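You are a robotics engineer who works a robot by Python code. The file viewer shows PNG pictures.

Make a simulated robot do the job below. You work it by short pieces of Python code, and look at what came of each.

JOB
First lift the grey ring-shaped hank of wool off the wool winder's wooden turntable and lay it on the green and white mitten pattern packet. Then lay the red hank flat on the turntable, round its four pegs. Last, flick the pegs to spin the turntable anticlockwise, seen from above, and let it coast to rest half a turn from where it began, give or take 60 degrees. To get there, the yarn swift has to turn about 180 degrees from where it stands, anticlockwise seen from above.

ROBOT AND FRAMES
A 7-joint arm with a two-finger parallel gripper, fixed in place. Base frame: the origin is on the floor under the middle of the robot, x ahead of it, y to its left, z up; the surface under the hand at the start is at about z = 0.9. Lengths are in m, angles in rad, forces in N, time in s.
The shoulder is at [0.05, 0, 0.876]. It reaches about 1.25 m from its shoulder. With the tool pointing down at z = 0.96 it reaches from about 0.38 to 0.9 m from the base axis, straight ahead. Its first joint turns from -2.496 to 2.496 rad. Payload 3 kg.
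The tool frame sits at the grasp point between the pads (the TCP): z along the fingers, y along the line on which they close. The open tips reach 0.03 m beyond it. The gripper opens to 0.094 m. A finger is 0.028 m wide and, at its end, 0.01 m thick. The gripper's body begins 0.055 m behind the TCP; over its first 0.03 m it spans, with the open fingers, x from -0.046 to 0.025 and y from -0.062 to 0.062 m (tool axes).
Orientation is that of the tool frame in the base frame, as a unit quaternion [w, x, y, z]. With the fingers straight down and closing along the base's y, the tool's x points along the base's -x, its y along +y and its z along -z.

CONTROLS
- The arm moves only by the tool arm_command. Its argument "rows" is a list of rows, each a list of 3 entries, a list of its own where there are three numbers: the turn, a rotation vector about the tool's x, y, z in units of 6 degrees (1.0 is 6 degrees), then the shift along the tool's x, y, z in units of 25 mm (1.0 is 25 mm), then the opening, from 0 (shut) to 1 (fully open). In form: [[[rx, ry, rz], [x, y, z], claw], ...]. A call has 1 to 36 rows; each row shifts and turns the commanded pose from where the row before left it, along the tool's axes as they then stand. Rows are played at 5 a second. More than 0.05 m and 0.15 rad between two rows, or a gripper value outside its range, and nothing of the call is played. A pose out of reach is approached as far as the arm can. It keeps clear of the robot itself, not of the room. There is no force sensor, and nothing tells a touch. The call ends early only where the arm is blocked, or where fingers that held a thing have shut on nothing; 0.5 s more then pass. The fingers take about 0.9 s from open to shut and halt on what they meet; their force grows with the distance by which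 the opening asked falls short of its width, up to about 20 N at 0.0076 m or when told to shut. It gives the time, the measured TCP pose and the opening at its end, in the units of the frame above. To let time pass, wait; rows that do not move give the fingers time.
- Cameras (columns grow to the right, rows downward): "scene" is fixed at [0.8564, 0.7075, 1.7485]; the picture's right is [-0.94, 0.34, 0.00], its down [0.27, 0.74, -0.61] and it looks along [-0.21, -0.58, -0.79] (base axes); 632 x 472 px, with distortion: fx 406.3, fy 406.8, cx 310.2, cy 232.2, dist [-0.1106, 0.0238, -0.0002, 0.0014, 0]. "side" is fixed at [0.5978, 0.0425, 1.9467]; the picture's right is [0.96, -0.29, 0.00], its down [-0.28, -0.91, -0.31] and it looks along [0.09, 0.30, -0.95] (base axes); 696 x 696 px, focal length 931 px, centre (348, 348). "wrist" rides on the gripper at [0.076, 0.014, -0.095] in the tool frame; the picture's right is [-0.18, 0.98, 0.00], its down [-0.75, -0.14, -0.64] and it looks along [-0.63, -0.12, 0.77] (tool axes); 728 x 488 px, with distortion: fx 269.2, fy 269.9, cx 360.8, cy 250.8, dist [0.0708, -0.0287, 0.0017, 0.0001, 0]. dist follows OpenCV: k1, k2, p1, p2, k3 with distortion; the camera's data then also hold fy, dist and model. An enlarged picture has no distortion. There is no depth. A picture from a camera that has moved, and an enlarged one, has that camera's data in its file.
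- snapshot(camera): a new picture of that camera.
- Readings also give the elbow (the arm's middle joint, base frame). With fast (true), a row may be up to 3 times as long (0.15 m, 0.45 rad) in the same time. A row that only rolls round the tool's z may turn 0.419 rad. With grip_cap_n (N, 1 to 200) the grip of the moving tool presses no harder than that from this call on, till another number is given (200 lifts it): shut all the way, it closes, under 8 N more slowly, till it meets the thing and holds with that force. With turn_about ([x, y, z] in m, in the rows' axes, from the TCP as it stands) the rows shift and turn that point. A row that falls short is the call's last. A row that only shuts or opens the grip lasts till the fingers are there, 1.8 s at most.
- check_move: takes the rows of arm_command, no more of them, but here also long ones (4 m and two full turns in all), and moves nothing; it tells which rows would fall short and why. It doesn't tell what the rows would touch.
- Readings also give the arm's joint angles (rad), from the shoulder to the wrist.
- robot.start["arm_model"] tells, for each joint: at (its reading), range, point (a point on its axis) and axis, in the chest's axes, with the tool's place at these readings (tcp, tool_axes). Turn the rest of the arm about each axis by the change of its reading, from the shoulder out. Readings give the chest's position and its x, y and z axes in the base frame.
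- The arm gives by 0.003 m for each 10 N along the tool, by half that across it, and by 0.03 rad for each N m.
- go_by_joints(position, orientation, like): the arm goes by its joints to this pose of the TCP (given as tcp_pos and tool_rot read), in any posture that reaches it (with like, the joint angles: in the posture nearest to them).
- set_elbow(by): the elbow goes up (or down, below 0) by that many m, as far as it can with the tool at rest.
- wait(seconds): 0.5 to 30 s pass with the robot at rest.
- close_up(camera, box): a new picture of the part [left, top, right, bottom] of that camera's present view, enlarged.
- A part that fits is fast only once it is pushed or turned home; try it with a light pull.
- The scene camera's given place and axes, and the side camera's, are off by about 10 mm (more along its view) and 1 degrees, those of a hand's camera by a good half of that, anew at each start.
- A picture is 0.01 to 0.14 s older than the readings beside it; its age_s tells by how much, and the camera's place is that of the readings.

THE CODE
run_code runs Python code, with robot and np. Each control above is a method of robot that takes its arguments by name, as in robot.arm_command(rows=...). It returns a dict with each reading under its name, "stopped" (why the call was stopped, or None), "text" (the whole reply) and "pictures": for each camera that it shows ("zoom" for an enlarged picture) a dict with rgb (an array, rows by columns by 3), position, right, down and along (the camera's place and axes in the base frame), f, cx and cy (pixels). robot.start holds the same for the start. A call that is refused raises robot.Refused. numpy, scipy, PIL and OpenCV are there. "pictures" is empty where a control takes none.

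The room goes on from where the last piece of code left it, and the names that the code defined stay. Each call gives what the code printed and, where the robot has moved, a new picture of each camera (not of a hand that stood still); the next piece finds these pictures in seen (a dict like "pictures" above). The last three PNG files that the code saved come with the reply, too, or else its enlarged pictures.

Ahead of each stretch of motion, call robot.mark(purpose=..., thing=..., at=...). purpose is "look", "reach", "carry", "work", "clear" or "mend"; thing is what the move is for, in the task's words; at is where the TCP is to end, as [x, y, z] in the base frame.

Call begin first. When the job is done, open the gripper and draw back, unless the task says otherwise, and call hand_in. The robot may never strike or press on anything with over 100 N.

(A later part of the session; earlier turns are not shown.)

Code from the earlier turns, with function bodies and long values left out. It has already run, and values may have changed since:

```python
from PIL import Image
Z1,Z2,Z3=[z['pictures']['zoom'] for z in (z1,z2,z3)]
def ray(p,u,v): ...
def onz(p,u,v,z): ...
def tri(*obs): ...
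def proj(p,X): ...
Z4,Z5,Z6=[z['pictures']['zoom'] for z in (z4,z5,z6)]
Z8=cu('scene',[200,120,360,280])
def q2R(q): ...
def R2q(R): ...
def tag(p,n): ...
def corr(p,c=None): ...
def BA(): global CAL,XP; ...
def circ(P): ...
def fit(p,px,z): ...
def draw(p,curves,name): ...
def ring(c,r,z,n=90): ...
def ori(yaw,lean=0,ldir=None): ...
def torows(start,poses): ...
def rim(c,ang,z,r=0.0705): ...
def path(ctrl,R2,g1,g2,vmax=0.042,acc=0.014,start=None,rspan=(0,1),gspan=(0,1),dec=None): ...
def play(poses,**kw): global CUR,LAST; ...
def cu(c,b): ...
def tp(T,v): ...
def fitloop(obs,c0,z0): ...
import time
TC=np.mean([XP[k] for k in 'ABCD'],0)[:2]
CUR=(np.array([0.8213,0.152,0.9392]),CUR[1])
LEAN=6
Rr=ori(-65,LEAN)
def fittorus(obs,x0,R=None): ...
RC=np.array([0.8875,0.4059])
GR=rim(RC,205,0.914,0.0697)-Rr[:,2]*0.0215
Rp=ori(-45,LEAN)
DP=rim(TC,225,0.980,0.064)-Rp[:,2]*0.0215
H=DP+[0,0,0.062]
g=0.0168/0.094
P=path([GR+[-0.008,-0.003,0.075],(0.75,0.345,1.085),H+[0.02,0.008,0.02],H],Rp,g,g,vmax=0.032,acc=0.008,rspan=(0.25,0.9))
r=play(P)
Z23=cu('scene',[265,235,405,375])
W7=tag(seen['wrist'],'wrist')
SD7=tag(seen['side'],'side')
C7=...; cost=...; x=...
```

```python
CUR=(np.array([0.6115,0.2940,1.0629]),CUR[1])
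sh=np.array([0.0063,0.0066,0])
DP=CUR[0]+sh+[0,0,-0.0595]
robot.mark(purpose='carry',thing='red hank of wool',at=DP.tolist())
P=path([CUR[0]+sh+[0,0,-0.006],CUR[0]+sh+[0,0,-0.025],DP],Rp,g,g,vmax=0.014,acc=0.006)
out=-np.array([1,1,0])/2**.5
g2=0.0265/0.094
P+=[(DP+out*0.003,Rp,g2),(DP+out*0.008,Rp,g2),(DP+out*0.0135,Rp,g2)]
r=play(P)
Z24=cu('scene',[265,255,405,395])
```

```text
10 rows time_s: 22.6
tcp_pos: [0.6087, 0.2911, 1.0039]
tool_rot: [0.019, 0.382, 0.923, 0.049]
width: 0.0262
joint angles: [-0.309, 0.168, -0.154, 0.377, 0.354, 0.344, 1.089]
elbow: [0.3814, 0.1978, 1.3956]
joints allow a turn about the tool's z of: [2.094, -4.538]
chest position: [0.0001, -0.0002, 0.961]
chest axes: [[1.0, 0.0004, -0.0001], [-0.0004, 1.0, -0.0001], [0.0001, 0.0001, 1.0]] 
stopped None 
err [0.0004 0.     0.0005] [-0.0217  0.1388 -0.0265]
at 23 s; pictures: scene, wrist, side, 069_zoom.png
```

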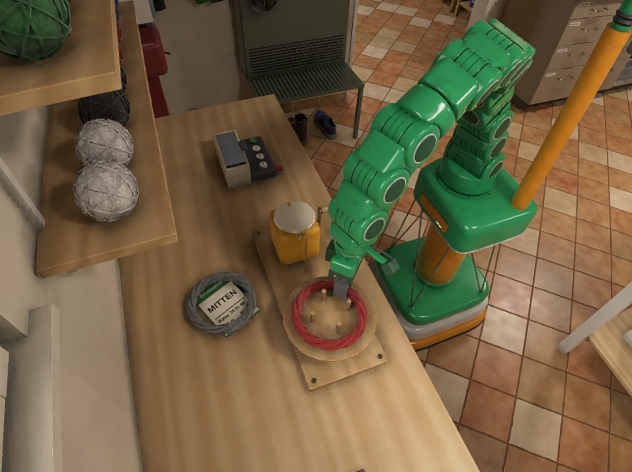

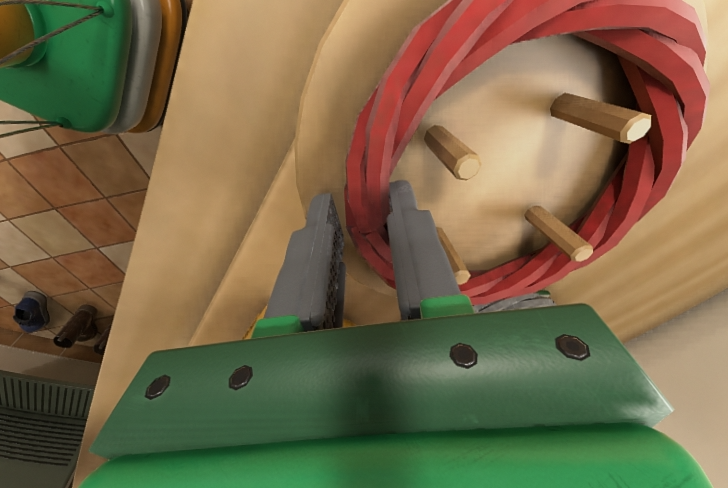

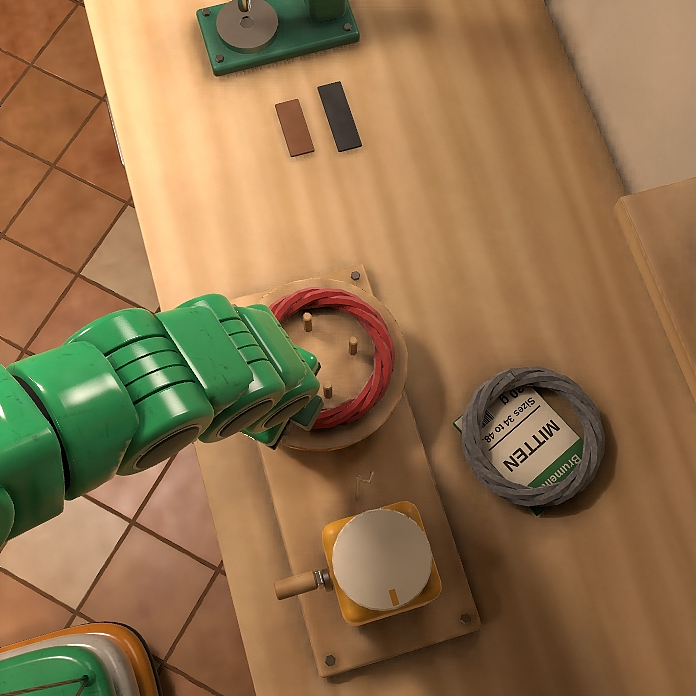

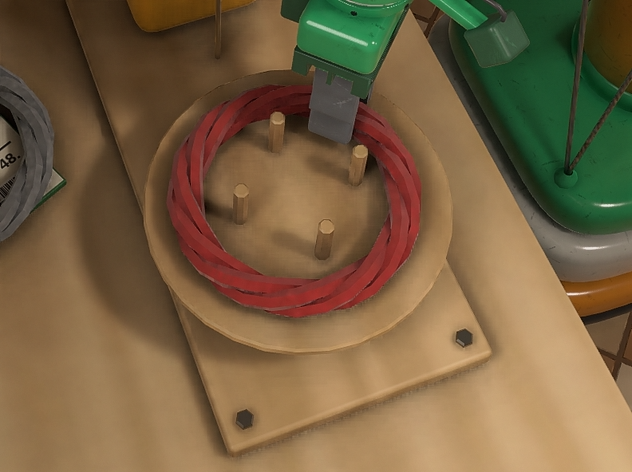

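```python
def lane(pegang,phi0=10,off=0.0455):
    a=np.radians(pegang-phi0);n=np.array([np.cos(a),np.sin(a),0]);d=np.array([-n[1],n[0],0])
    return np.r_[TC,1.0255]+off*n,d,ori(((pegang-phi0)+180)%360-180)
F,d,RF=lane(270)
ST=F-0.068*d
print(ST,d,RF)
robot.mark(purpose='clear',thing='red hank of wool',at=ST.tolist())
c0=CUR[0].copy()
P=[(c0,Rp,0.40)]+path([c0+[0,0,0.034],ST+[0.008,-0.005,0.012],ST],RF,0.40,0,vmax=0.0075,acc=0.007,rspan=(0.27,1),gspan=(0.45,0.9))
for p in P: print(p[0],p[2])
print(max(np.linalg.norm(a[0])*6 for a in torows(CUR,P)))
```

```text
[0.5844 0.3066 1.0255] [ 0.9848 -0.1736  0.    ] [[ 0.1736  0.9848  0.    ]
 [ 0.9848 -0.1736  0.    ]
 [ 0.      0.     -1.    ]]
[0.6083 0.2911 1.0034] 0.4
[0.6082 0.2911 1.0065] 0.4
[0.6081 0.2912 1.0133] 0.4
[0.6076 0.2915 1.0201] 0.4
[0.6067 0.2921 1.0269] 0.4
[0.6049 0.2933 1.0333] 0.35555555555555046
[0.6006 0.2961 1.0374] 0.2555423996023387
[0.5951 0.2998 1.0362] 0.155529243649128
[0.5902 0.3029 1.0326] 0.055516087695917204
[0.5861 0.3055 1.0279] 0.0
[0.5844 0.3066 1.0255] 0.0
8.523523193550043
at 23 s; pictures: none, as the robot has not moved
```

```python
r=play(P)
T8=(np.array(r['tcp_pos']),q2R(r['tool_rot']))
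Z25=cu('scene',[265,255,405,395]);Z26=cu('wrist',[250,120,530,320])
for k in ('A','B','C','D'): print(k,proj(corr(Z26),XP[k]))
```

```text
11 rows time_s: 25.6
tcp_pos: [0.5857, 0.3057, 1.0259]
tool_rot: [0.0, 0.768, 0.641, -0.001]
width: 0.0048
joint angles: [-0.18, 0.159, -0.298, 0.337, 0.548, 0.429, 2.061]
elbow: [0.3578, 0.2338, 1.3929]
joints allow a turn about the tool's z of: [0.873, -5.411]
chest position: [0.0001, -0.0002, 0.961]
chest axes: [[1.0, 0.0004, -0.0001], [-0.0004, 1.0, -0.0001], [0.0001, 0.0001, 1.0]] 
stopped None 
err [ 0.0013 -0.0009  0.0004] [ 0.0736 -0.0878  0.3009]
A [[ 705.396  -468.6348]]
B [[1023.7735 -200.2955]]
C [[696.6111 159.8164]]
D [[432.3427  27.5298]]
at 26 s; pictures: scene, wrist, side, 073_zoom.png, 074_zoom.png
```

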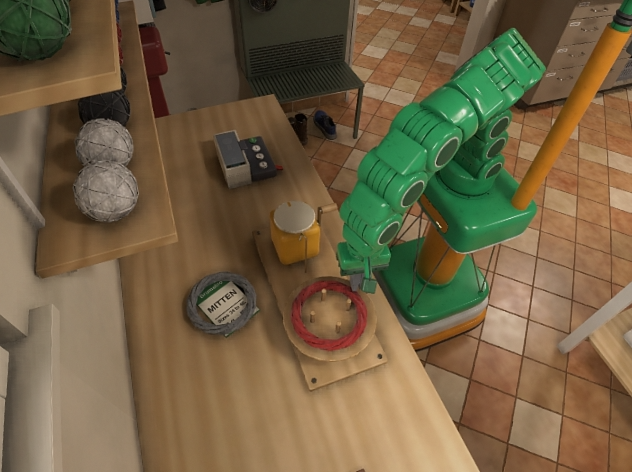

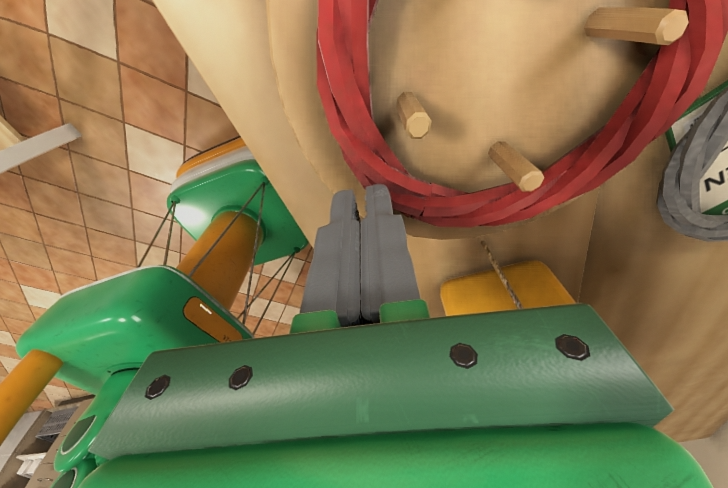

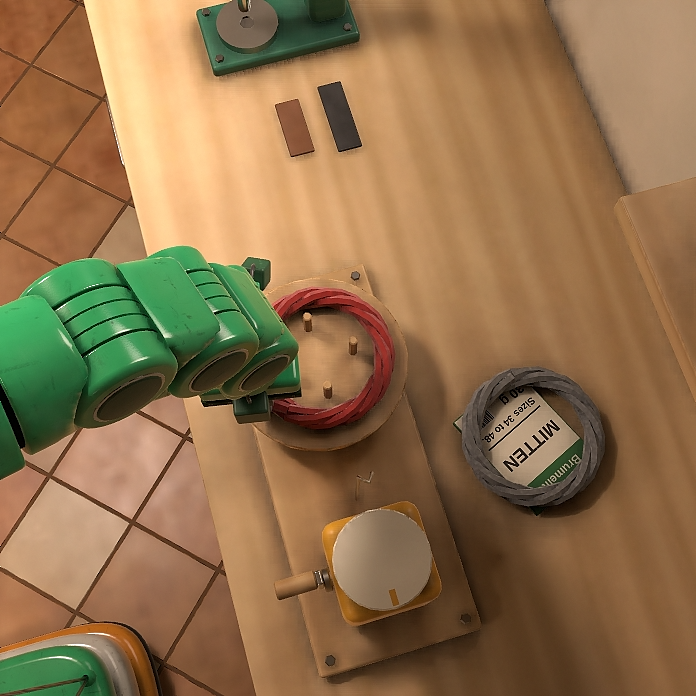

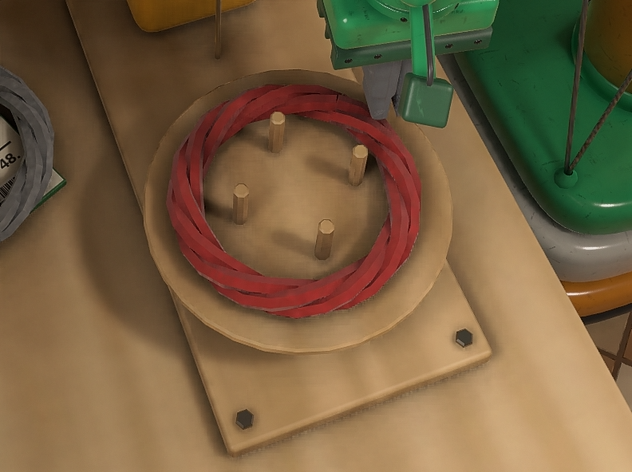

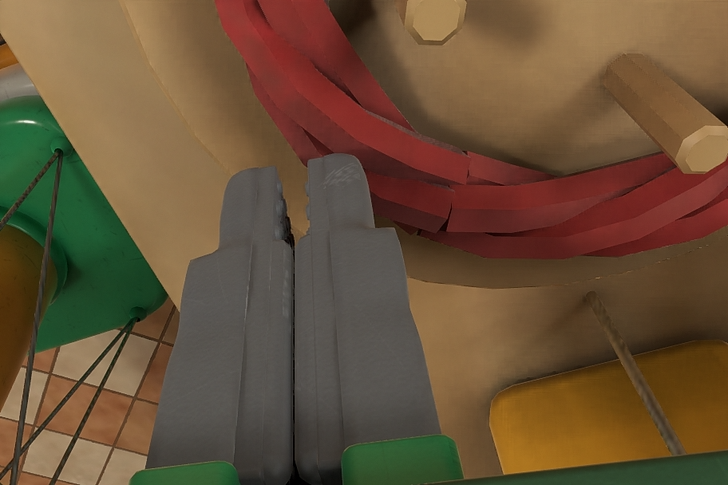

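```python
W8=tag(seen['wrist'],'wrist')
px=[(319,5),(317,70),(328,125),(345,160),(410,220),(460,227),(530,217),(590,185),(650,130),(700,85),(372,40),(372,110),(400,160),(445,186),(490,190),(575,148),(620,105),(655,55)]
print(fittorus([(W8,px)],[*TC,0.98]))
print('C',tri((corr(Z26),706,152),(corr(Z1),372,427),(corr(Z2),277,117)),onz(corr(Z26),706,152,1.006))
print('D',tri((corr(Z26),436,20),(corr(Z1),225,349),(corr(Z2),360,151)),onz(corr(Z26),436,20,1.006))
print('B',onz(corr(W8),675,25,1.006))
for z in (1.004,1.006,1.008): print(z,np.linalg.norm(onz(corr(W8),675,25,z)-onz(corr(Z26),436,20,z)))
for y in (-0.0036,0.0036): print(proj(corr(Z26),tp(T8,[0.013,y,0.03])))
print('seam',onz(corr(Z26),455,188,0.989))
Z27=cu('side',[210,250,430,470])
```

```text
(array([0.6631, 0.3418, 0.978 , 0.0697, 0.0105]), np.float64(0.0011777725461703246))
C (array([0.6598, 0.3001, 1.0059]), [0.001, 0.0008, 0.0003]) [0.6606 0.3007 1.006 ]
D (array([0.6197, 0.3399, 1.0055]), [0.0005, 0.0003, 0.0002]) [0.6201 0.3403 1.006 ]
B [0.7012 0.3418 1.006 ]
1.004 0.08250771357931978
1.006 0.08104768704403104
1.008 0.0795876605087424
[[278.3363 174.0267]]
[[313.4243 168.1337]]
seam [0.6176 0.2991 0.989 ]
at 26 s; pictures: 076_zoom.png
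```

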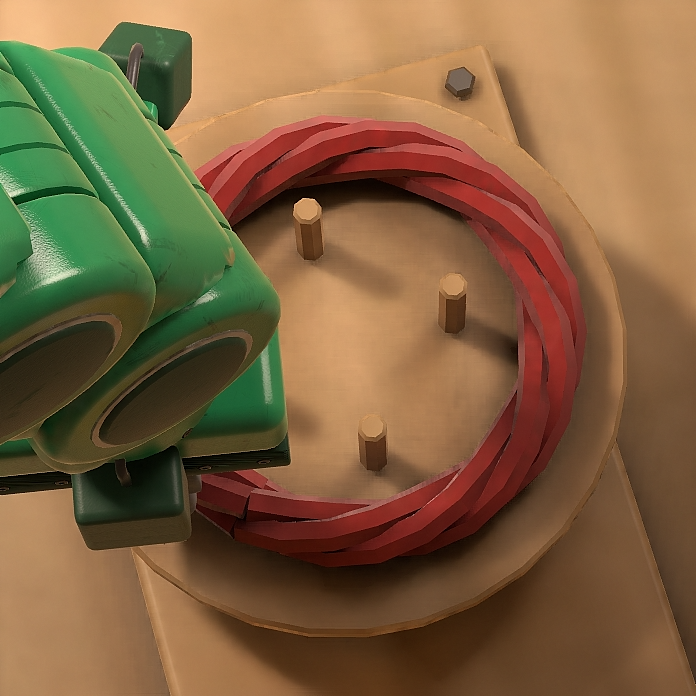

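```python
CUR=(np.array([0.5852,0.3061,1.0257]),CUR[1])
up=np.array([0,0,1.])
def flickposes(F,d,RF,ss,zs): return [(F+s_*d+z_*up,RF,0) for s_,z_ in zip(ss,zs)]
ss=-0.068+0.021*np.arange(1,7);ss=list(ss)+[ss[-1]+0.012]
P=flickposes(F,d,RF,ss,[0,0,0,0,0,0.008,0.026])
robot.mark(purpose='work',thing='pegs of the turntable',at=P[-1][0].tolist())
r=play(P)
t0=time.time();fr=[]
for i in range(6):
    fr.append((time.time()-t0,cu('scene',[275,265,395,375])));time.sleep(0.1)
print([round(f[0],2) for f in fr])
a=[f[1]['rgb'] for f in fr]
Image.fromarray(np.vstack([np.hstack(a[:3]),np.hstack(a[3:])])).save('coast.png')
```

```text
7 rows time_s: 27.4
tcp_pos: [0.7207, 0.281, 1.0506]
tool_rot: [0.0, 0.767, 0.642, -0.001]
width: 0.0001
joint angles: [0.009, 0.267, -0.267, 0.164, 0.363, 0.534, 2.154]
elbow: [0.4763, 0.1781, 1.3505]
joints allow a turn about the tool's z of: [0.873, -5.411]
chest position: [0.0001, -0.0002, 0.961]
chest axes: [[1.0, 0.0004, -0.0001], [-0.0004, 1.0, -0.0001], [0.0001, 0.0001, 1.0]] 
stopped None 
err [ 0.0004 -0.0016 -0.0009] [ 0.0736 -0.0878  0.1395]
[0.0, 1.51, 2.11, 2.65, 3.19, 3.72]
at 27 s; pictures: scene, wrist, side, coast.png
```

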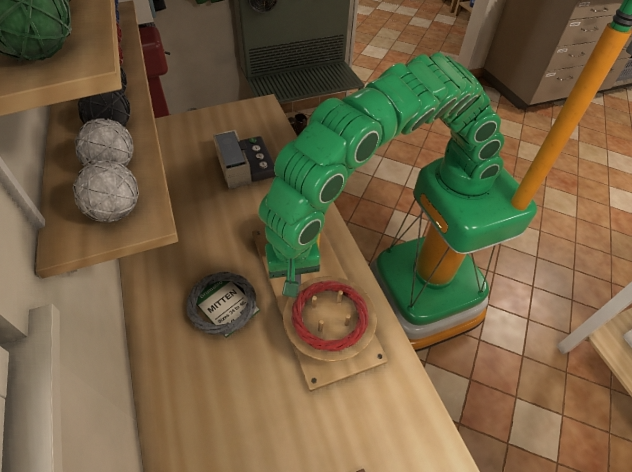

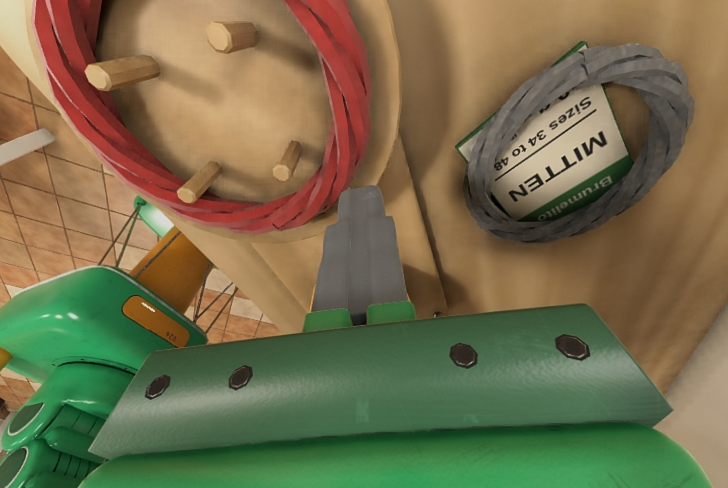

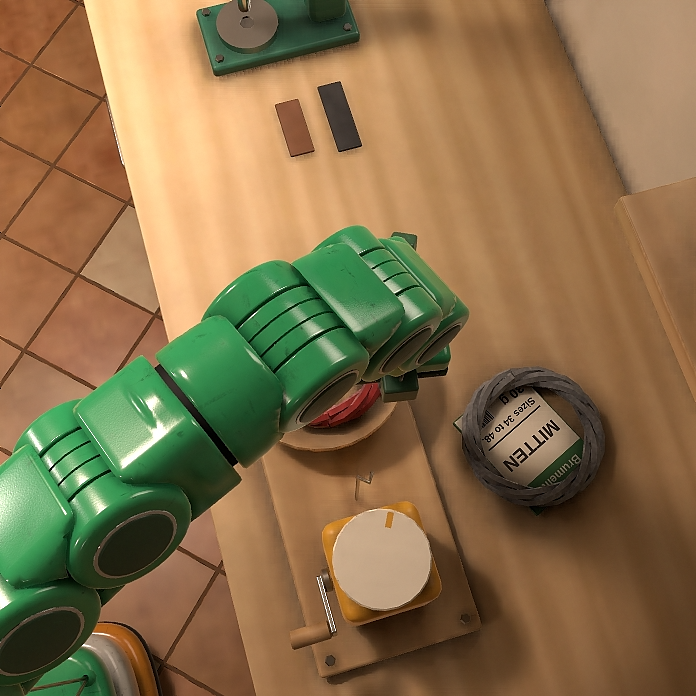

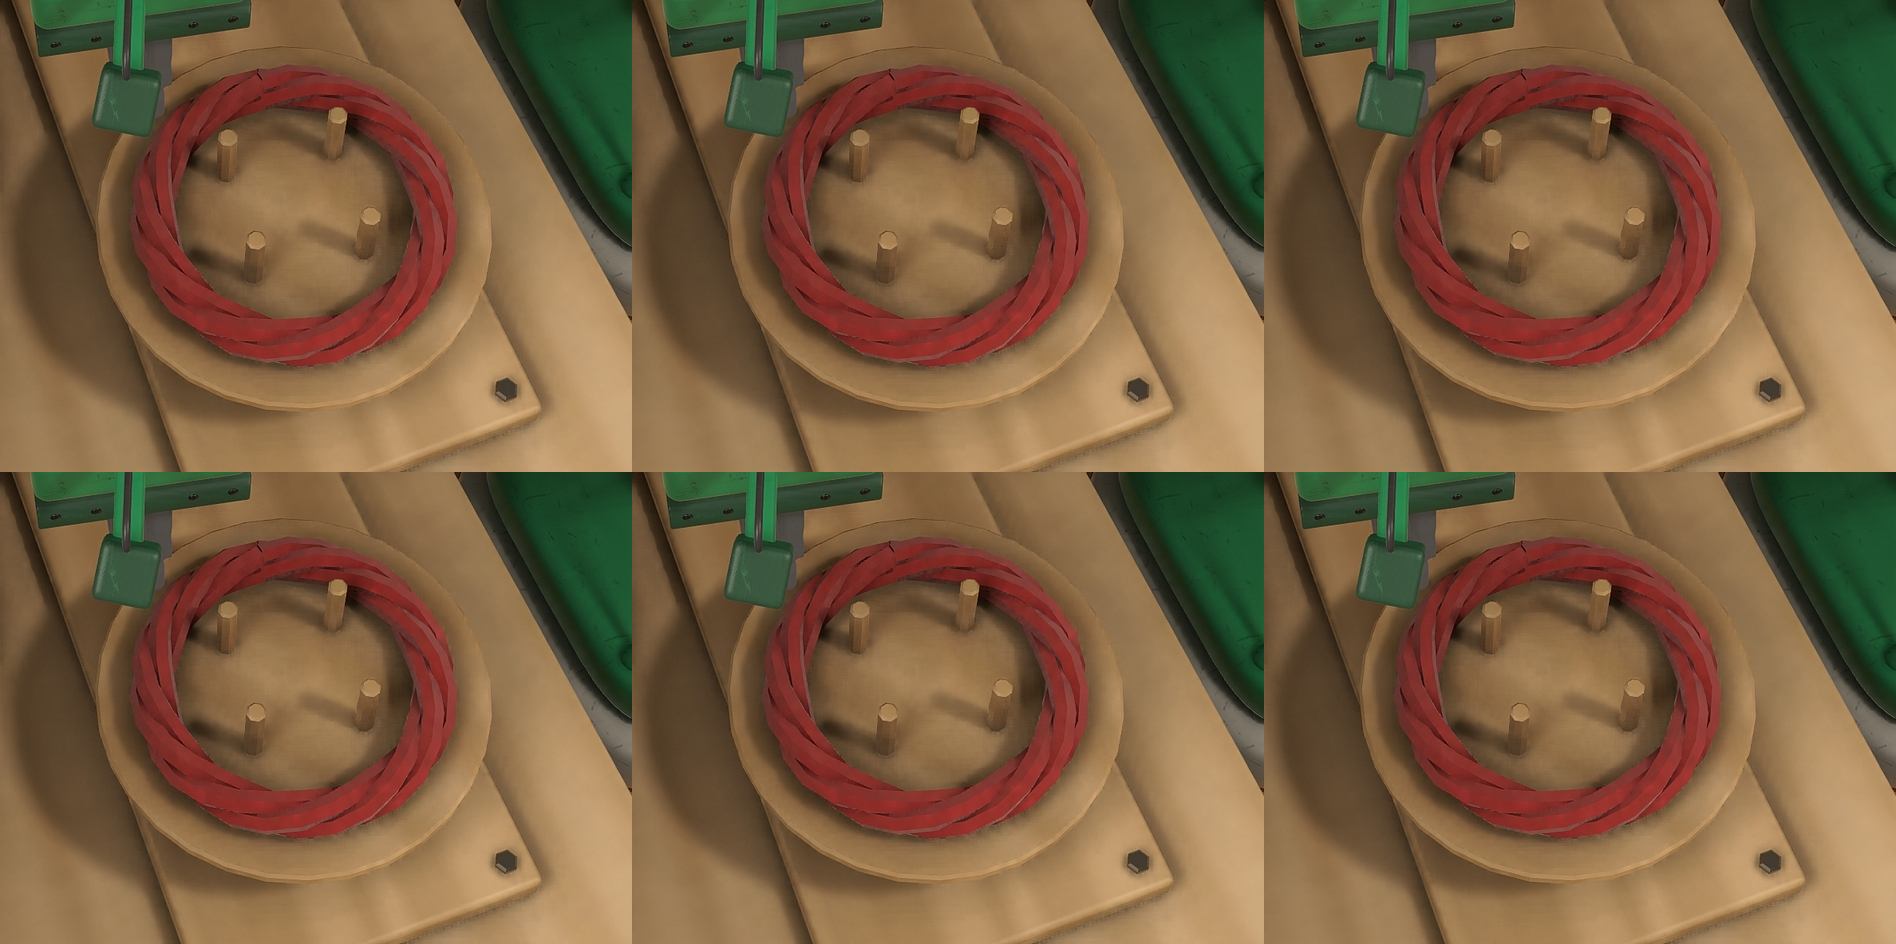

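```python
ZS=fr[-1][1];W9=tag(seen['wrist'],'wrist');SD9=tag(seen['side'],'side')
def ang(X,c=None):
    c=TC if c is None else c
    return np.degrees(np.arctan2(X[1]-c[1],X[0]-c[0]))%360,np.hypot(X[0]-c[0],X[1]-c[1])
for uv in [(228,138),(337,116),(371,216),(257,240)]: print(ang(onz(corr(ZS),*uv,1.006)))
for uv in [(282,174),(186,195),(96,77),(220,37)]: print(ang(onz(corr(W9),*uv,1.006)))
print('seam',ang(onz(corr(ZS),259,76,0.988)),ang(onz(corr(W9),279,222,0.988)),'before',ang(onz(corr(Z25),339,98,0.988)))
wc=onz(corr(SD9),382,559,1.0407)
print('mark',ang(onz(corr(SD9),389,520,1.0407),wc),ang(onz(corr(SD9),394,597,1.0407),wc))
Z28=cu('side',[255,440,495,680]);Z29=cu('scene',[250,180,370,290])
```

```text
(np.float64(309.39548565686863), np.float64(0.03899520141519599))
(np.float64(217.48393396938914), np.float64(0.038618489135026))
(np.float64(127.37975875186218), np.float64(0.04069651141098616))
(np.float64(39.48438379734157), np.float64(0.04021796912016149))
(np.float64(311.0333978397735), np.float64(0.039103879746125454))
(np.float64(216.4405931908173), np.float64(0.03727791231823092))
(np.float64(125.16417298799713), np.float64(0.04149489339547626))
(np.float64(38.987498997737305), np.float64(0.042606038227791056))
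seam (np.float64(264.02589220221626), np.float64(0.06849838330069358)) (np.float64(267.69361411387786), np.float64(0.06431880637608578)) before (np.float64(225.5915651801219), np.float64(0.06859029190097898))
mark (np.float64(62.57996519724069), np.float64(0.03763584060332064)) (np.float64(270.8656260792849), np.float64(0.03672816326368441))
at 27 s; pictures: 086_zoom.png, 087_zoom.png
```

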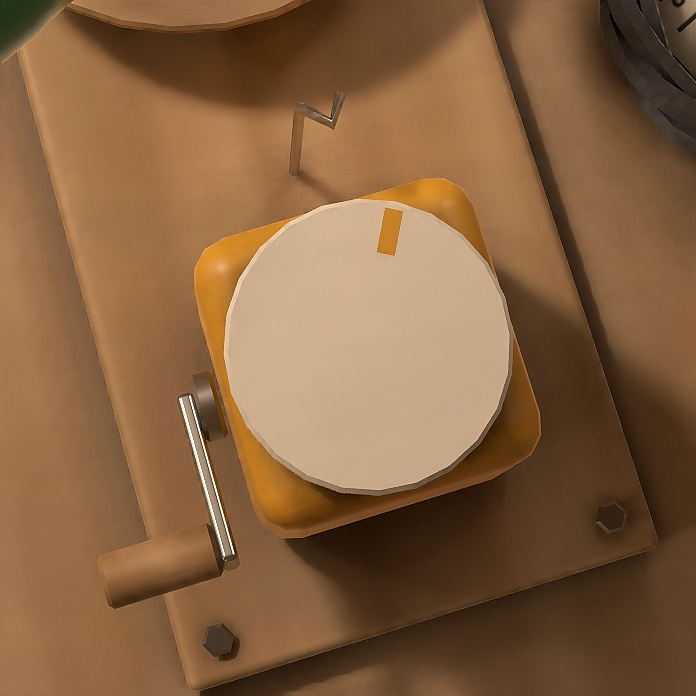

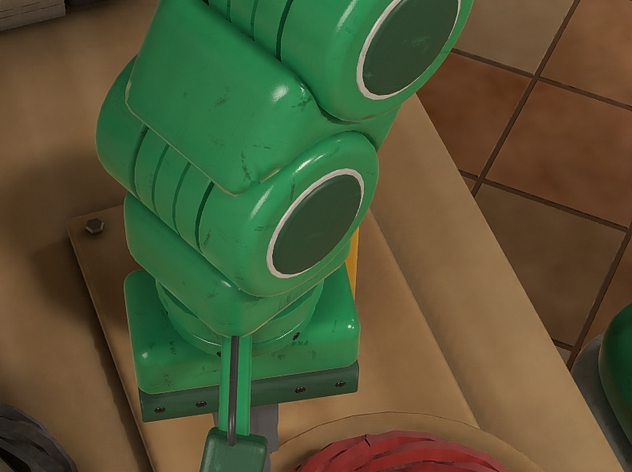

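```python
F2,d2,_=lane(38.4,8,0.0435);RF2=ori(-59.6)
ST2=F2-0.14*d2
CUR=(np.array([0.7205,0.2818,1.051]),CUR[1])
robot.mark(purpose='reach',thing='pegs of the turntable',at=ST2.tolist())
P=path([ST2],RF2,0,0,vmax=0.014,acc=0.012)
print(ST2,max(np.linalg.norm(a[0])*6 for a in torows(CUR,P)))
r=play(P)
PF=flickposes(F2,d2,RF2,[-0.062,0.016,0.094,0.14],[0,0,0,0.03])
print(torows(CUR,PF))
try: print(robot.check_move(rows=torows(CUR,PF),fast=True)['text'])
except Exception as e: print(e, robot.check_move(rows=torows(CUR,PF))['text'])
```

```text
[0.7676 0.2408 1.0255] 8.300629142209766
6 rows time_s: 29.1
tcp_pos: [0.7684, 0.2422, 1.0248]
tool_rot: [0.0, 0.498, 0.867, -0.001]
width: 0.0001
joint angles: [0.173, 0.314, -0.318, 0.103, 0.356, 0.56, 1.447]
elbow: [0.5231, 0.1387, 1.3095]
joints allow a turn about the tool's z of: [1.571, -4.538]
chest position: [0.0001, -0.0003, 0.961]
chest axes: [[1.0, 0.0004, -0.0001], [-0.0004, 1.0, 0.0], [0.0001, 0.0, 1.0]] 
stopped None 
err [ 0.0008  0.0014 -0.0007] [ 0.0995 -0.057   0.1456]
[[[0.0, 0.0, 0.0], [3.120000000000001, -3.914299810527612e-15, 0.0], 0.0], [[0.0, 0.0, 0.0], [3.1200000000000006, 1.095101447990538e-15, 0.0], 0.0], [[0.0, 0.0, 0.0], [3.1199999999999988, -2.8519224339564526e-17, 0.0], 0.0], [[0.0, 0.0, 0.0], [1.8400000000000016, -1.47073612454625e-15, -1.200000000000001], 0.0]]
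every row is in reach
at 29 s; pictures: scene, wrist, side
```

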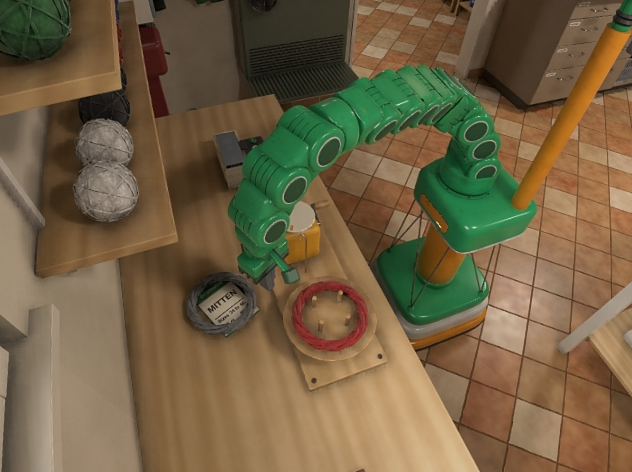

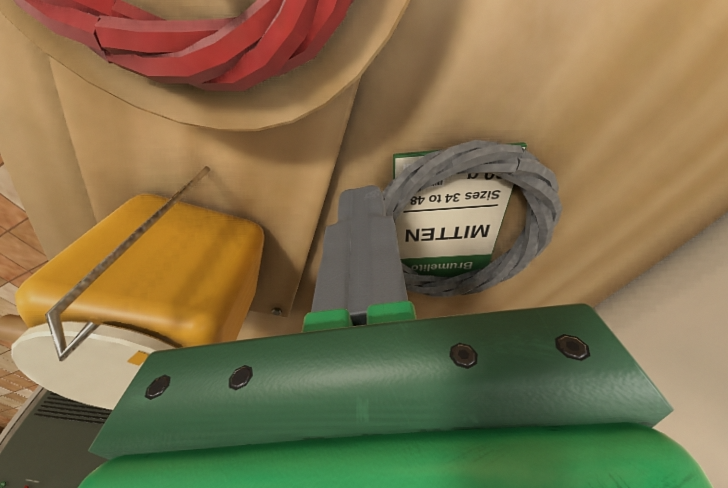

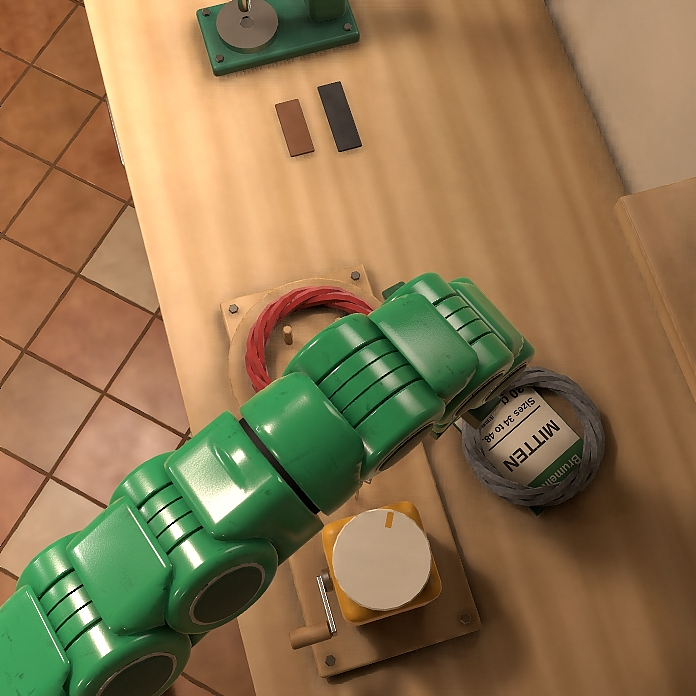

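```python
CUR=(np.array([0.768,0.2415,1.0251]),CUR[1])
def playfast(poses):
    global CUR
    r=robot.arm_command(rows=torows(CUR,poses),fast=True)
    CUR=(np.array(poses[-1][0]),poses[-1][1]);return r
robot.mark(purpose='work',thing='pegs of the turntable',at=PF[-1][0].tolist())
r=playfast(PF)
fr=[]
for i in range(3):
    fr.append(tag(robot.snapshot(camera='wrist')['pictures']['wrist'],'wrist'));time.sleep(0.1)
print(r['text'],r['stopped'],np.array(r['tcp_pos'])-CUR[0])
Image.fromarray(np.hstack([f['rgb'] for f in fr])).save('coast.png')
```

```text
time_s: 30.3
tcp_pos: [0.6273, 0.4848, 1.0559]
tool_rot: [0.002, 0.498, 0.867, -0.002]
width: 0.0001
joint angles: [-0.091, 0.326, -0.367, 0.045, 0.391, 0.611, 1.881]
elbow: [0.4477, 0.2868, 1.3082]
joints allow a turn about the tool's z of: [1.222, -4.887]
chest position: [0.0001, -0.0002, 0.961]
chest axes: [[1.0, 0.0004, -0.0001], [-0.0004, 1.0, -0.0001], [0.0001, 0.0001, 1.0]] None [0.0014 0.0025 0.0004]
at 30 s; pictures: scene, wrist, side
```

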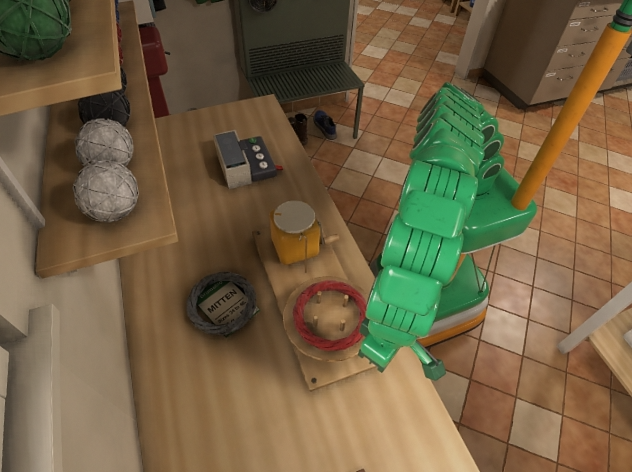

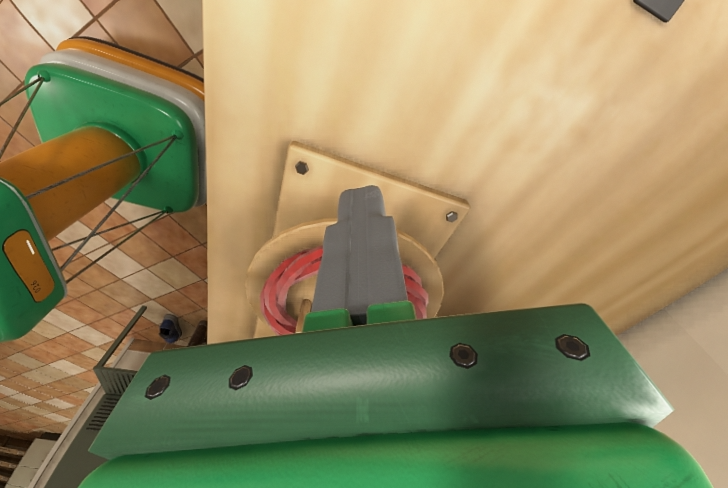

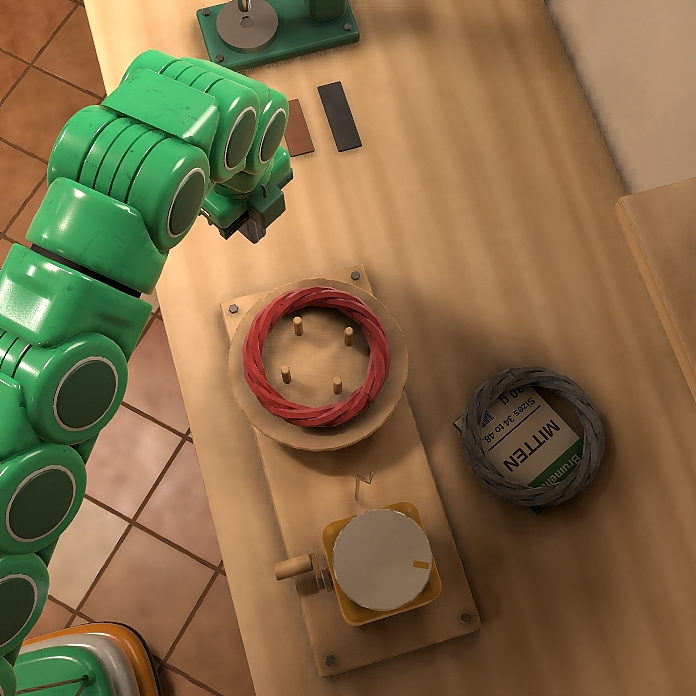

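```python
SD10=tag(seen['side'],'side')
for uv in [(297,320),(349,331),(337,381),(285,370)]: print(ang(onz(corr(SD10),*uv,1.006)))
print('mark',ang(onz(corr(SD10),421,564,1.0407),wc))
Z30=cu('side',[210,250,430,470]);Z31=cu('scene',[250,180,370,290])
```

```text
(np.float64(106.57418110813845), np.float64(0.040831109975043745))
(np.float64(16.57184419035688), np.float64(0.040150431513125355))
(np.float64(285.3599123288053), np.float64(0.03996287392548189))
(np.float64(196.55833385615435), np.float64(0.04042399269424016))
mark (np.float64(336.4681401314371), np.float64(0.03739339067681282))
at 30 s; pictures: 097_zoom.png, 098_zoom.png
```

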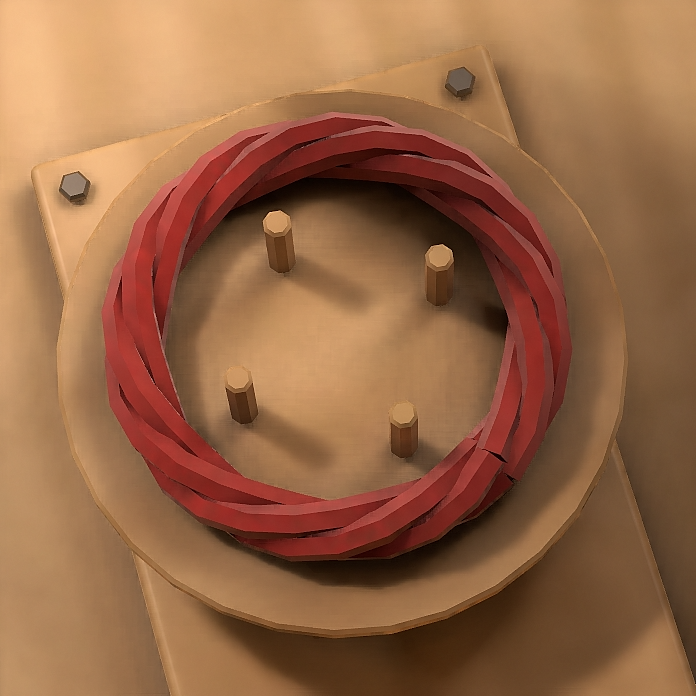

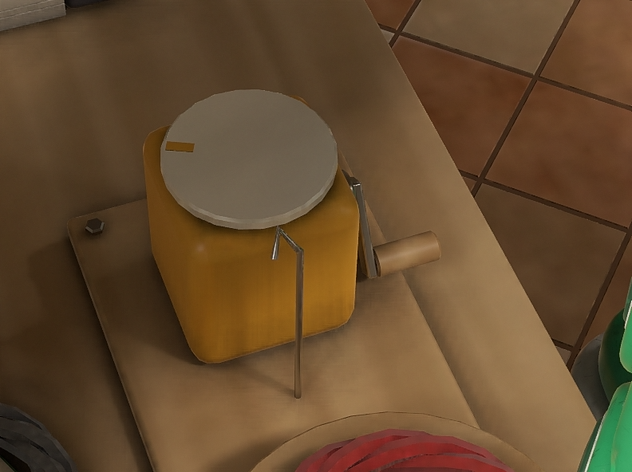

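```python
print('hook',tri((corr(Z6),341,93),(corr(Z8),380,335)),tri((corr(Z6),332,124),(corr(Z8),377,354)))
F3,d3,_=lane(16.4,8,0.0435);RF3=ori(-81.6)
ST3=F3-0.15*d3
CUR=(np.array([0.6266,0.4835,1.0557]),CUR[1])
P=path([(0.70,0.36,1.06),(ST3[0]+0.002,0.25,1.05),ST3],RF3,0,0,vmax=0.042,acc=0.014,dec=0.01,rspan=(0,0.8))
PF=flickposes(F3,d3,RF3,[-0.03,0.09],[0,0])+[(np.array([0.66,0.495,1.05]),RF3,0)]
print(np.array([p[0] for p in P+PF]))
print(robot.check_move(rows=torows(CUR,P+PF))['text'])
```

```text
hook (array([0.6711, 0.1872, 1.0702]), [0.0011, 0.0011]) (array([0.6697, 0.1823, 1.0407]), [0.001, 0.001])
[[0.6304 0.477  1.0559]
 [0.6412 0.4586 1.0565]
 [0.6585 0.428  1.0572]
 [0.678  0.3911 1.0577]
 [0.6959 0.3534 1.0574]
 [0.7106 0.3144 1.0558]
 [0.7193 0.2741 1.0506]
 [0.7234 0.2404 1.0421]
 [0.7244 0.2167 1.0337]
 [0.7244 0.2025 1.0278]
 [0.7242 0.1975 1.0255]
 [0.7067 0.3163 1.0255]
 [0.6891 0.435  1.0255]
 [0.66   0.495  1.05  ]]
every row is in reach
at 30 s; pictures: scene, wrist, side
```

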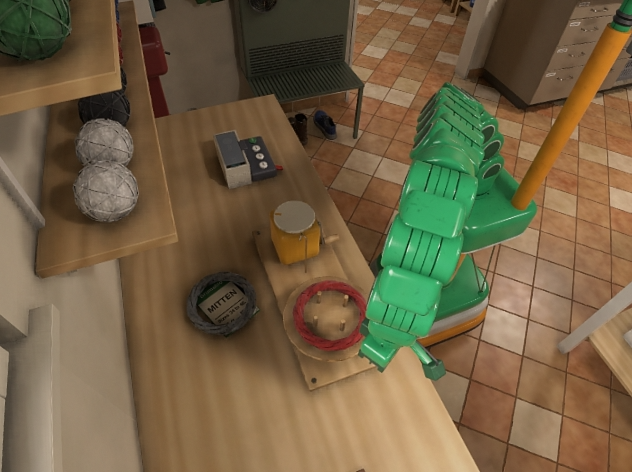

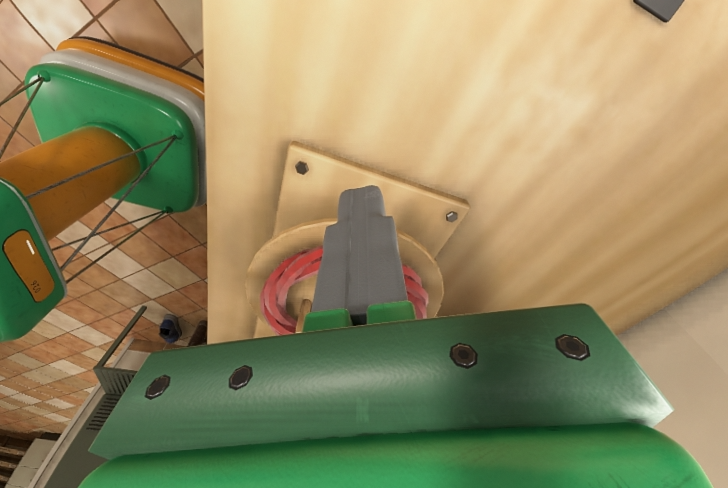

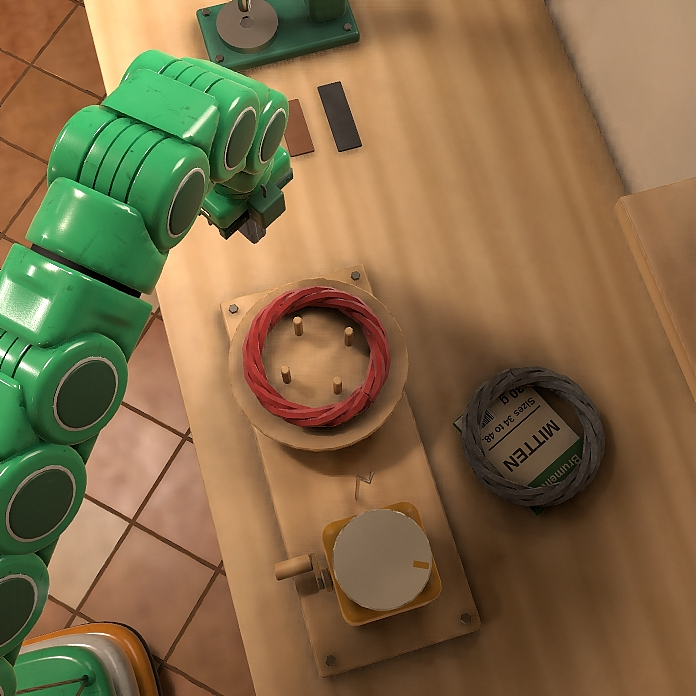

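```python
F3,d3,_=lane(16.4,7,0.0435);RF3=ori(-80.6)
ST3=F3-0.15*d3+[0,0,0.003]
P=path([(0.70,0.36,1.06),(ST3[0]+0.002,0.25,1.05),ST3],RF3,0,0,vmax=0.042,acc=0.014,dec=0.01,rspan=(0,0.8))
PF=flickposes(F3,d3,RF3,[-0.03,0.09],[0,0])+[(np.array([0.66,0.495,1.05]),RF3,0)]
robot.mark(purpose='reach',thing='pegs of the turntable',at=ST3.tolist())
r=play(P)
print(robot.check_move(rows=torows(CUR,PF))['text'])
```

```text
11 rows time_s: 33.0
tcp_pos: [0.7235, 0.1981, 1.0299]
tool_rot: [-0.002, 0.647, 0.763, -0.002]
width: 0.0001
joint angles: [-0.009, 0.243, -0.201, 0.236, 0.302, 0.48, 1.651]
elbow: [0.4797, 0.1374, 1.3661]
joints allow a turn about the tool's z of: [1.222, -4.712]
chest position: [0.0001, -0.0003, 0.961]
chest axes: [[1.0, 0.0004, -0.0001], [-0.0004, 1.0, -0.0001], [0.0001, 0.0001, 1.0]] 
stopped None 
err [-0.0032 -0.0006  0.0014] [ 0.3229  0.0265 -0.0062]
every row is in reach
at 33 s; pictures: scene, wrist, side
```

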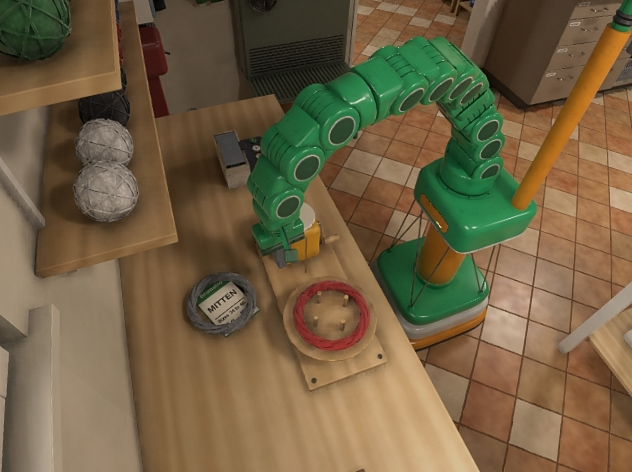

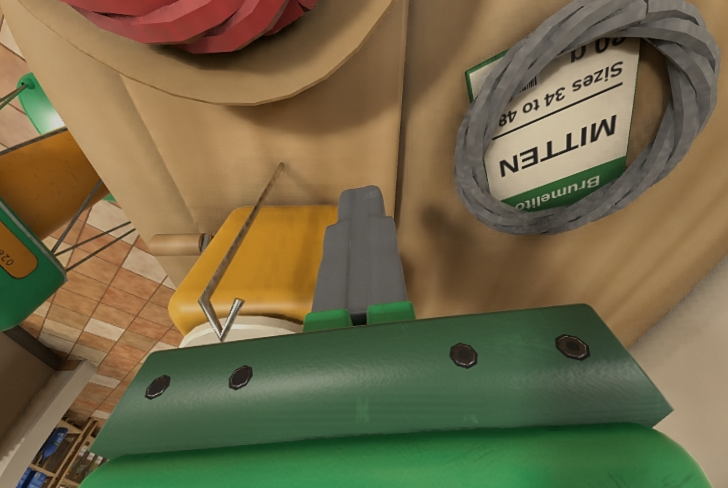

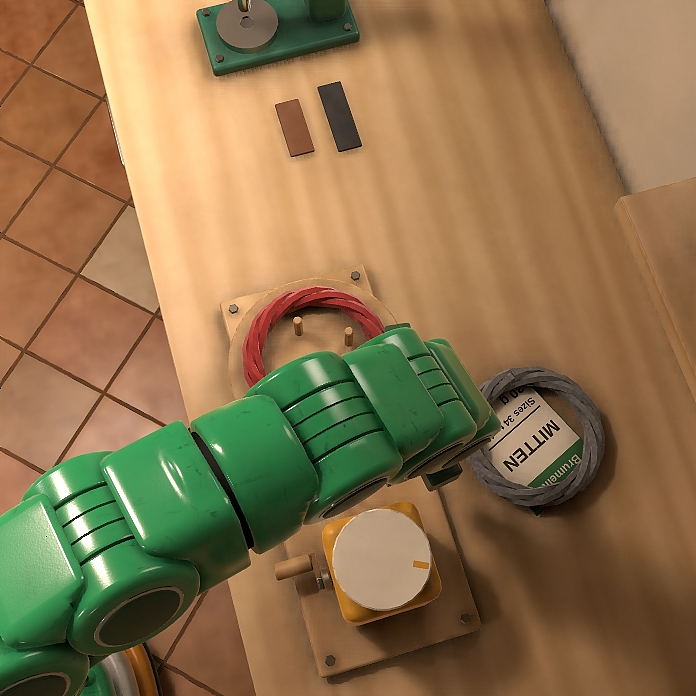

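```python
Rm=q2R(r['tool_rot']);e2=np.array(seen['wrist']['position'])-Rm@np.array([0.0752,0.0144,-0.0942])
print(e2,r['tcp_pos'],CUR[0])
est=0.4*e2+0.4*np.array(r['tcp_pos'])+0.2*CUR[0]
CUR=(est,CUR[1])
robot.mark(purpose='work',thing='pegs of the turntable',at=PF[-1][0].tolist())
r=playfast(PF)
print(r['text'],r['stopped'],np.array(r['tcp_pos'])-CUR[0])
Z32=cu('side',[210,250,430,470]);Z33=cu('scene',[250,180,400,380])
```

```text
[0.724  0.1985 1.0302] [0.7235, 0.1981, 1.0299] [0.7267 0.1987 1.0285]
time_s: 34.3
tcp_pos: [0.6593, 0.4926, 1.0454]
tool_rot: [0.0, 0.647, 0.762, -0.001]
width: 0.0001
joint angles: [-0.216, 0.368, -0.283, 0.019, 0.255, 0.63, 2.222]
elbow: [0.4766, 0.2966, 1.2853]
joints allow a turn about the tool's z of: [0.873, -5.236]
chest position: [0.0001, -0.0002, 0.961]
chest axes: [[1.0, 0.0005, -0.0001], [-0.0005, 1.0, -0.0001], [0.0001, 0.0001, 1.0]] None [-0.0007 -0.0024 -0.0046]
at 34 s; pictures: scene, wrist, side, 106_zoom.png, 107_zoom.png
```

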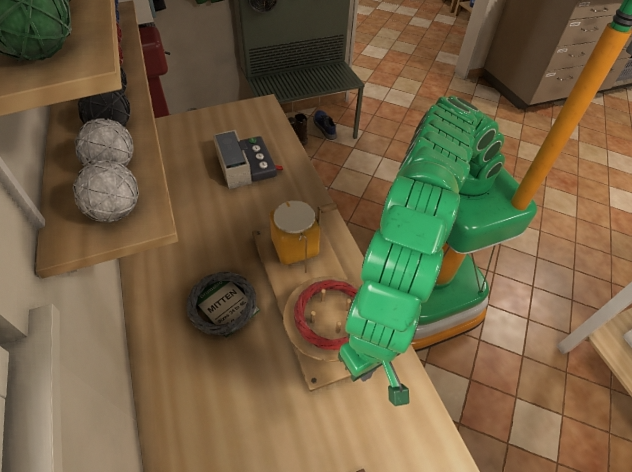

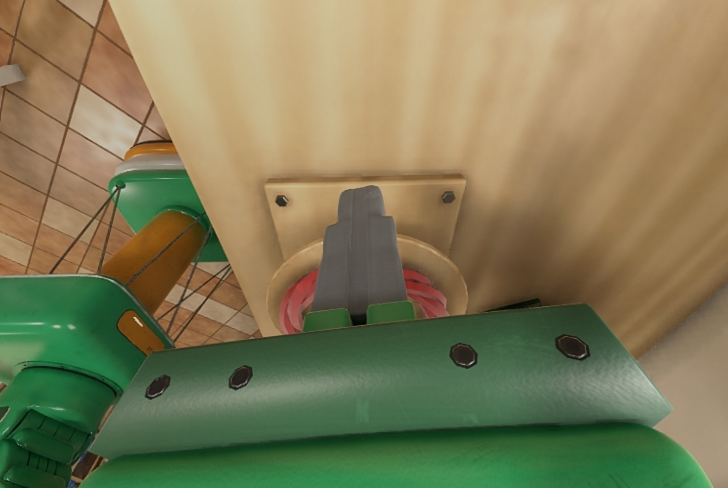

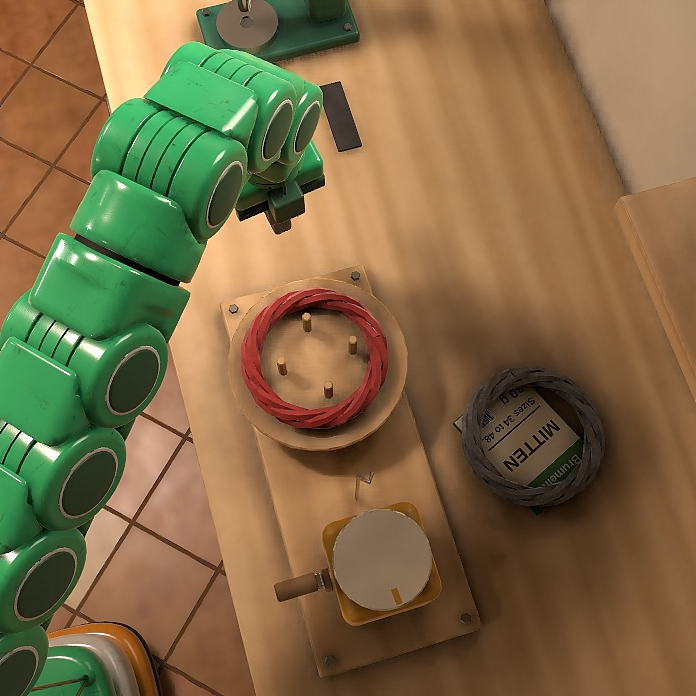

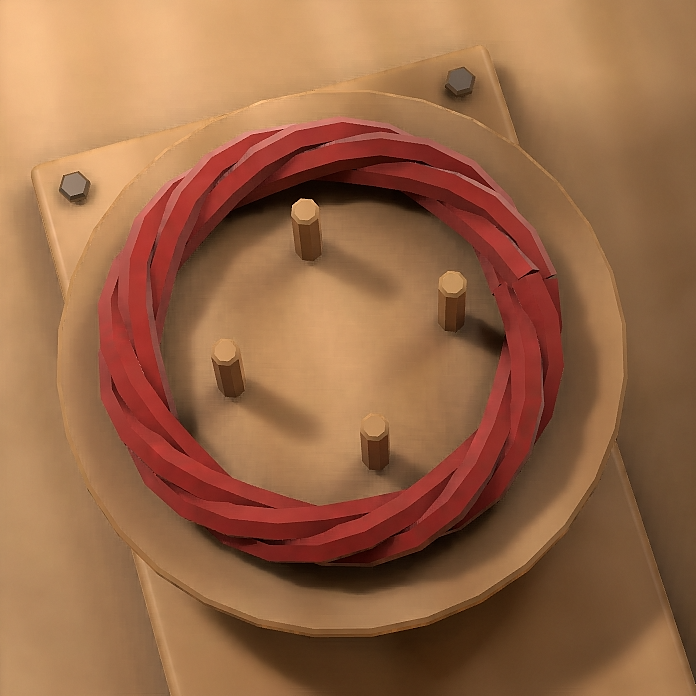

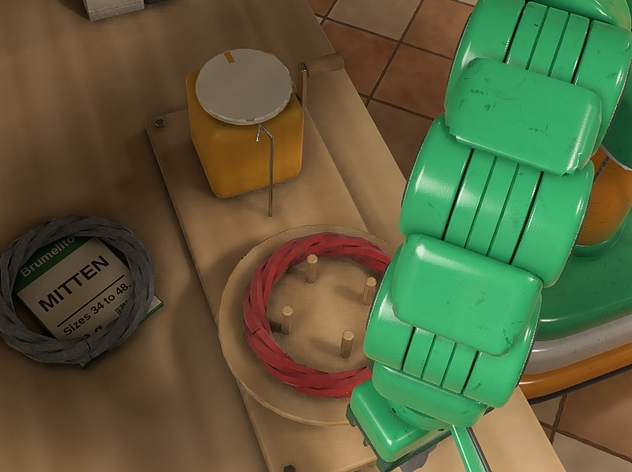

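```python
CUR=(np.array(r['tcp_pos']),CUR[1])
E=np.array([0.56,0.47,1.14])
robot.mark(purpose='clear',thing='turntable',at=E.tolist())
r=play(path([E],RF3,0,1,vmax=0.035,acc=0.012),grip_cap_n=200)
Z34=cu('side',[210,220,620,630])
SD=tag(robot.snapshot(camera='side')['pictures']['side'],'side')
for uv in [(305,210),(452,283),(374,426),(226,352)]: print(ang(onz(corr(Z32),*uv,1.006)))
print('seam',ang(onz(corr(Z32),520,278,0.988)))
```

```text
7 rows time_s: 36.2
tcp_pos: [0.5612, 0.4725, 1.144]
tool_rot: [0.0, 0.647, 0.763, -0.001]
width: 0.0938
joint angles: [-0.37, 0.234, -0.227, 0.148, 0.347, 0.593, 2.155]
elbow: [0.3641, 0.2902, 1.4079]
joints allow a turn about the tool's z of: [0.698, -5.411]
chest position: [0.0001, -0.0002, 0.961]
chest axes: [[1.0, 0.0005, -0.0001], [-0.0005, 1.0, -0.0001], [0.0001, 0.0001, 1.0]] 
stopped None 
err [0.0012 0.0025 0.004 ] [ 0.0874 -0.0741 -0.0062]
(np.float64(91.18485581699292), np.float64(0.04030069973234269))
(np.float64(1.5811162507716527), np.float64(0.0397534484970101))
(np.float64(270.8670859920019), np.float64(0.03980637841712369))
(np.float64(181.62823180186336), np.float64(0.03986104856654631))
seam (np.float64(1.901237544329637), np.float64(0.06473560731625153))
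at 36 s; pictures: scene, wrist, side, 111_zoom.png
```

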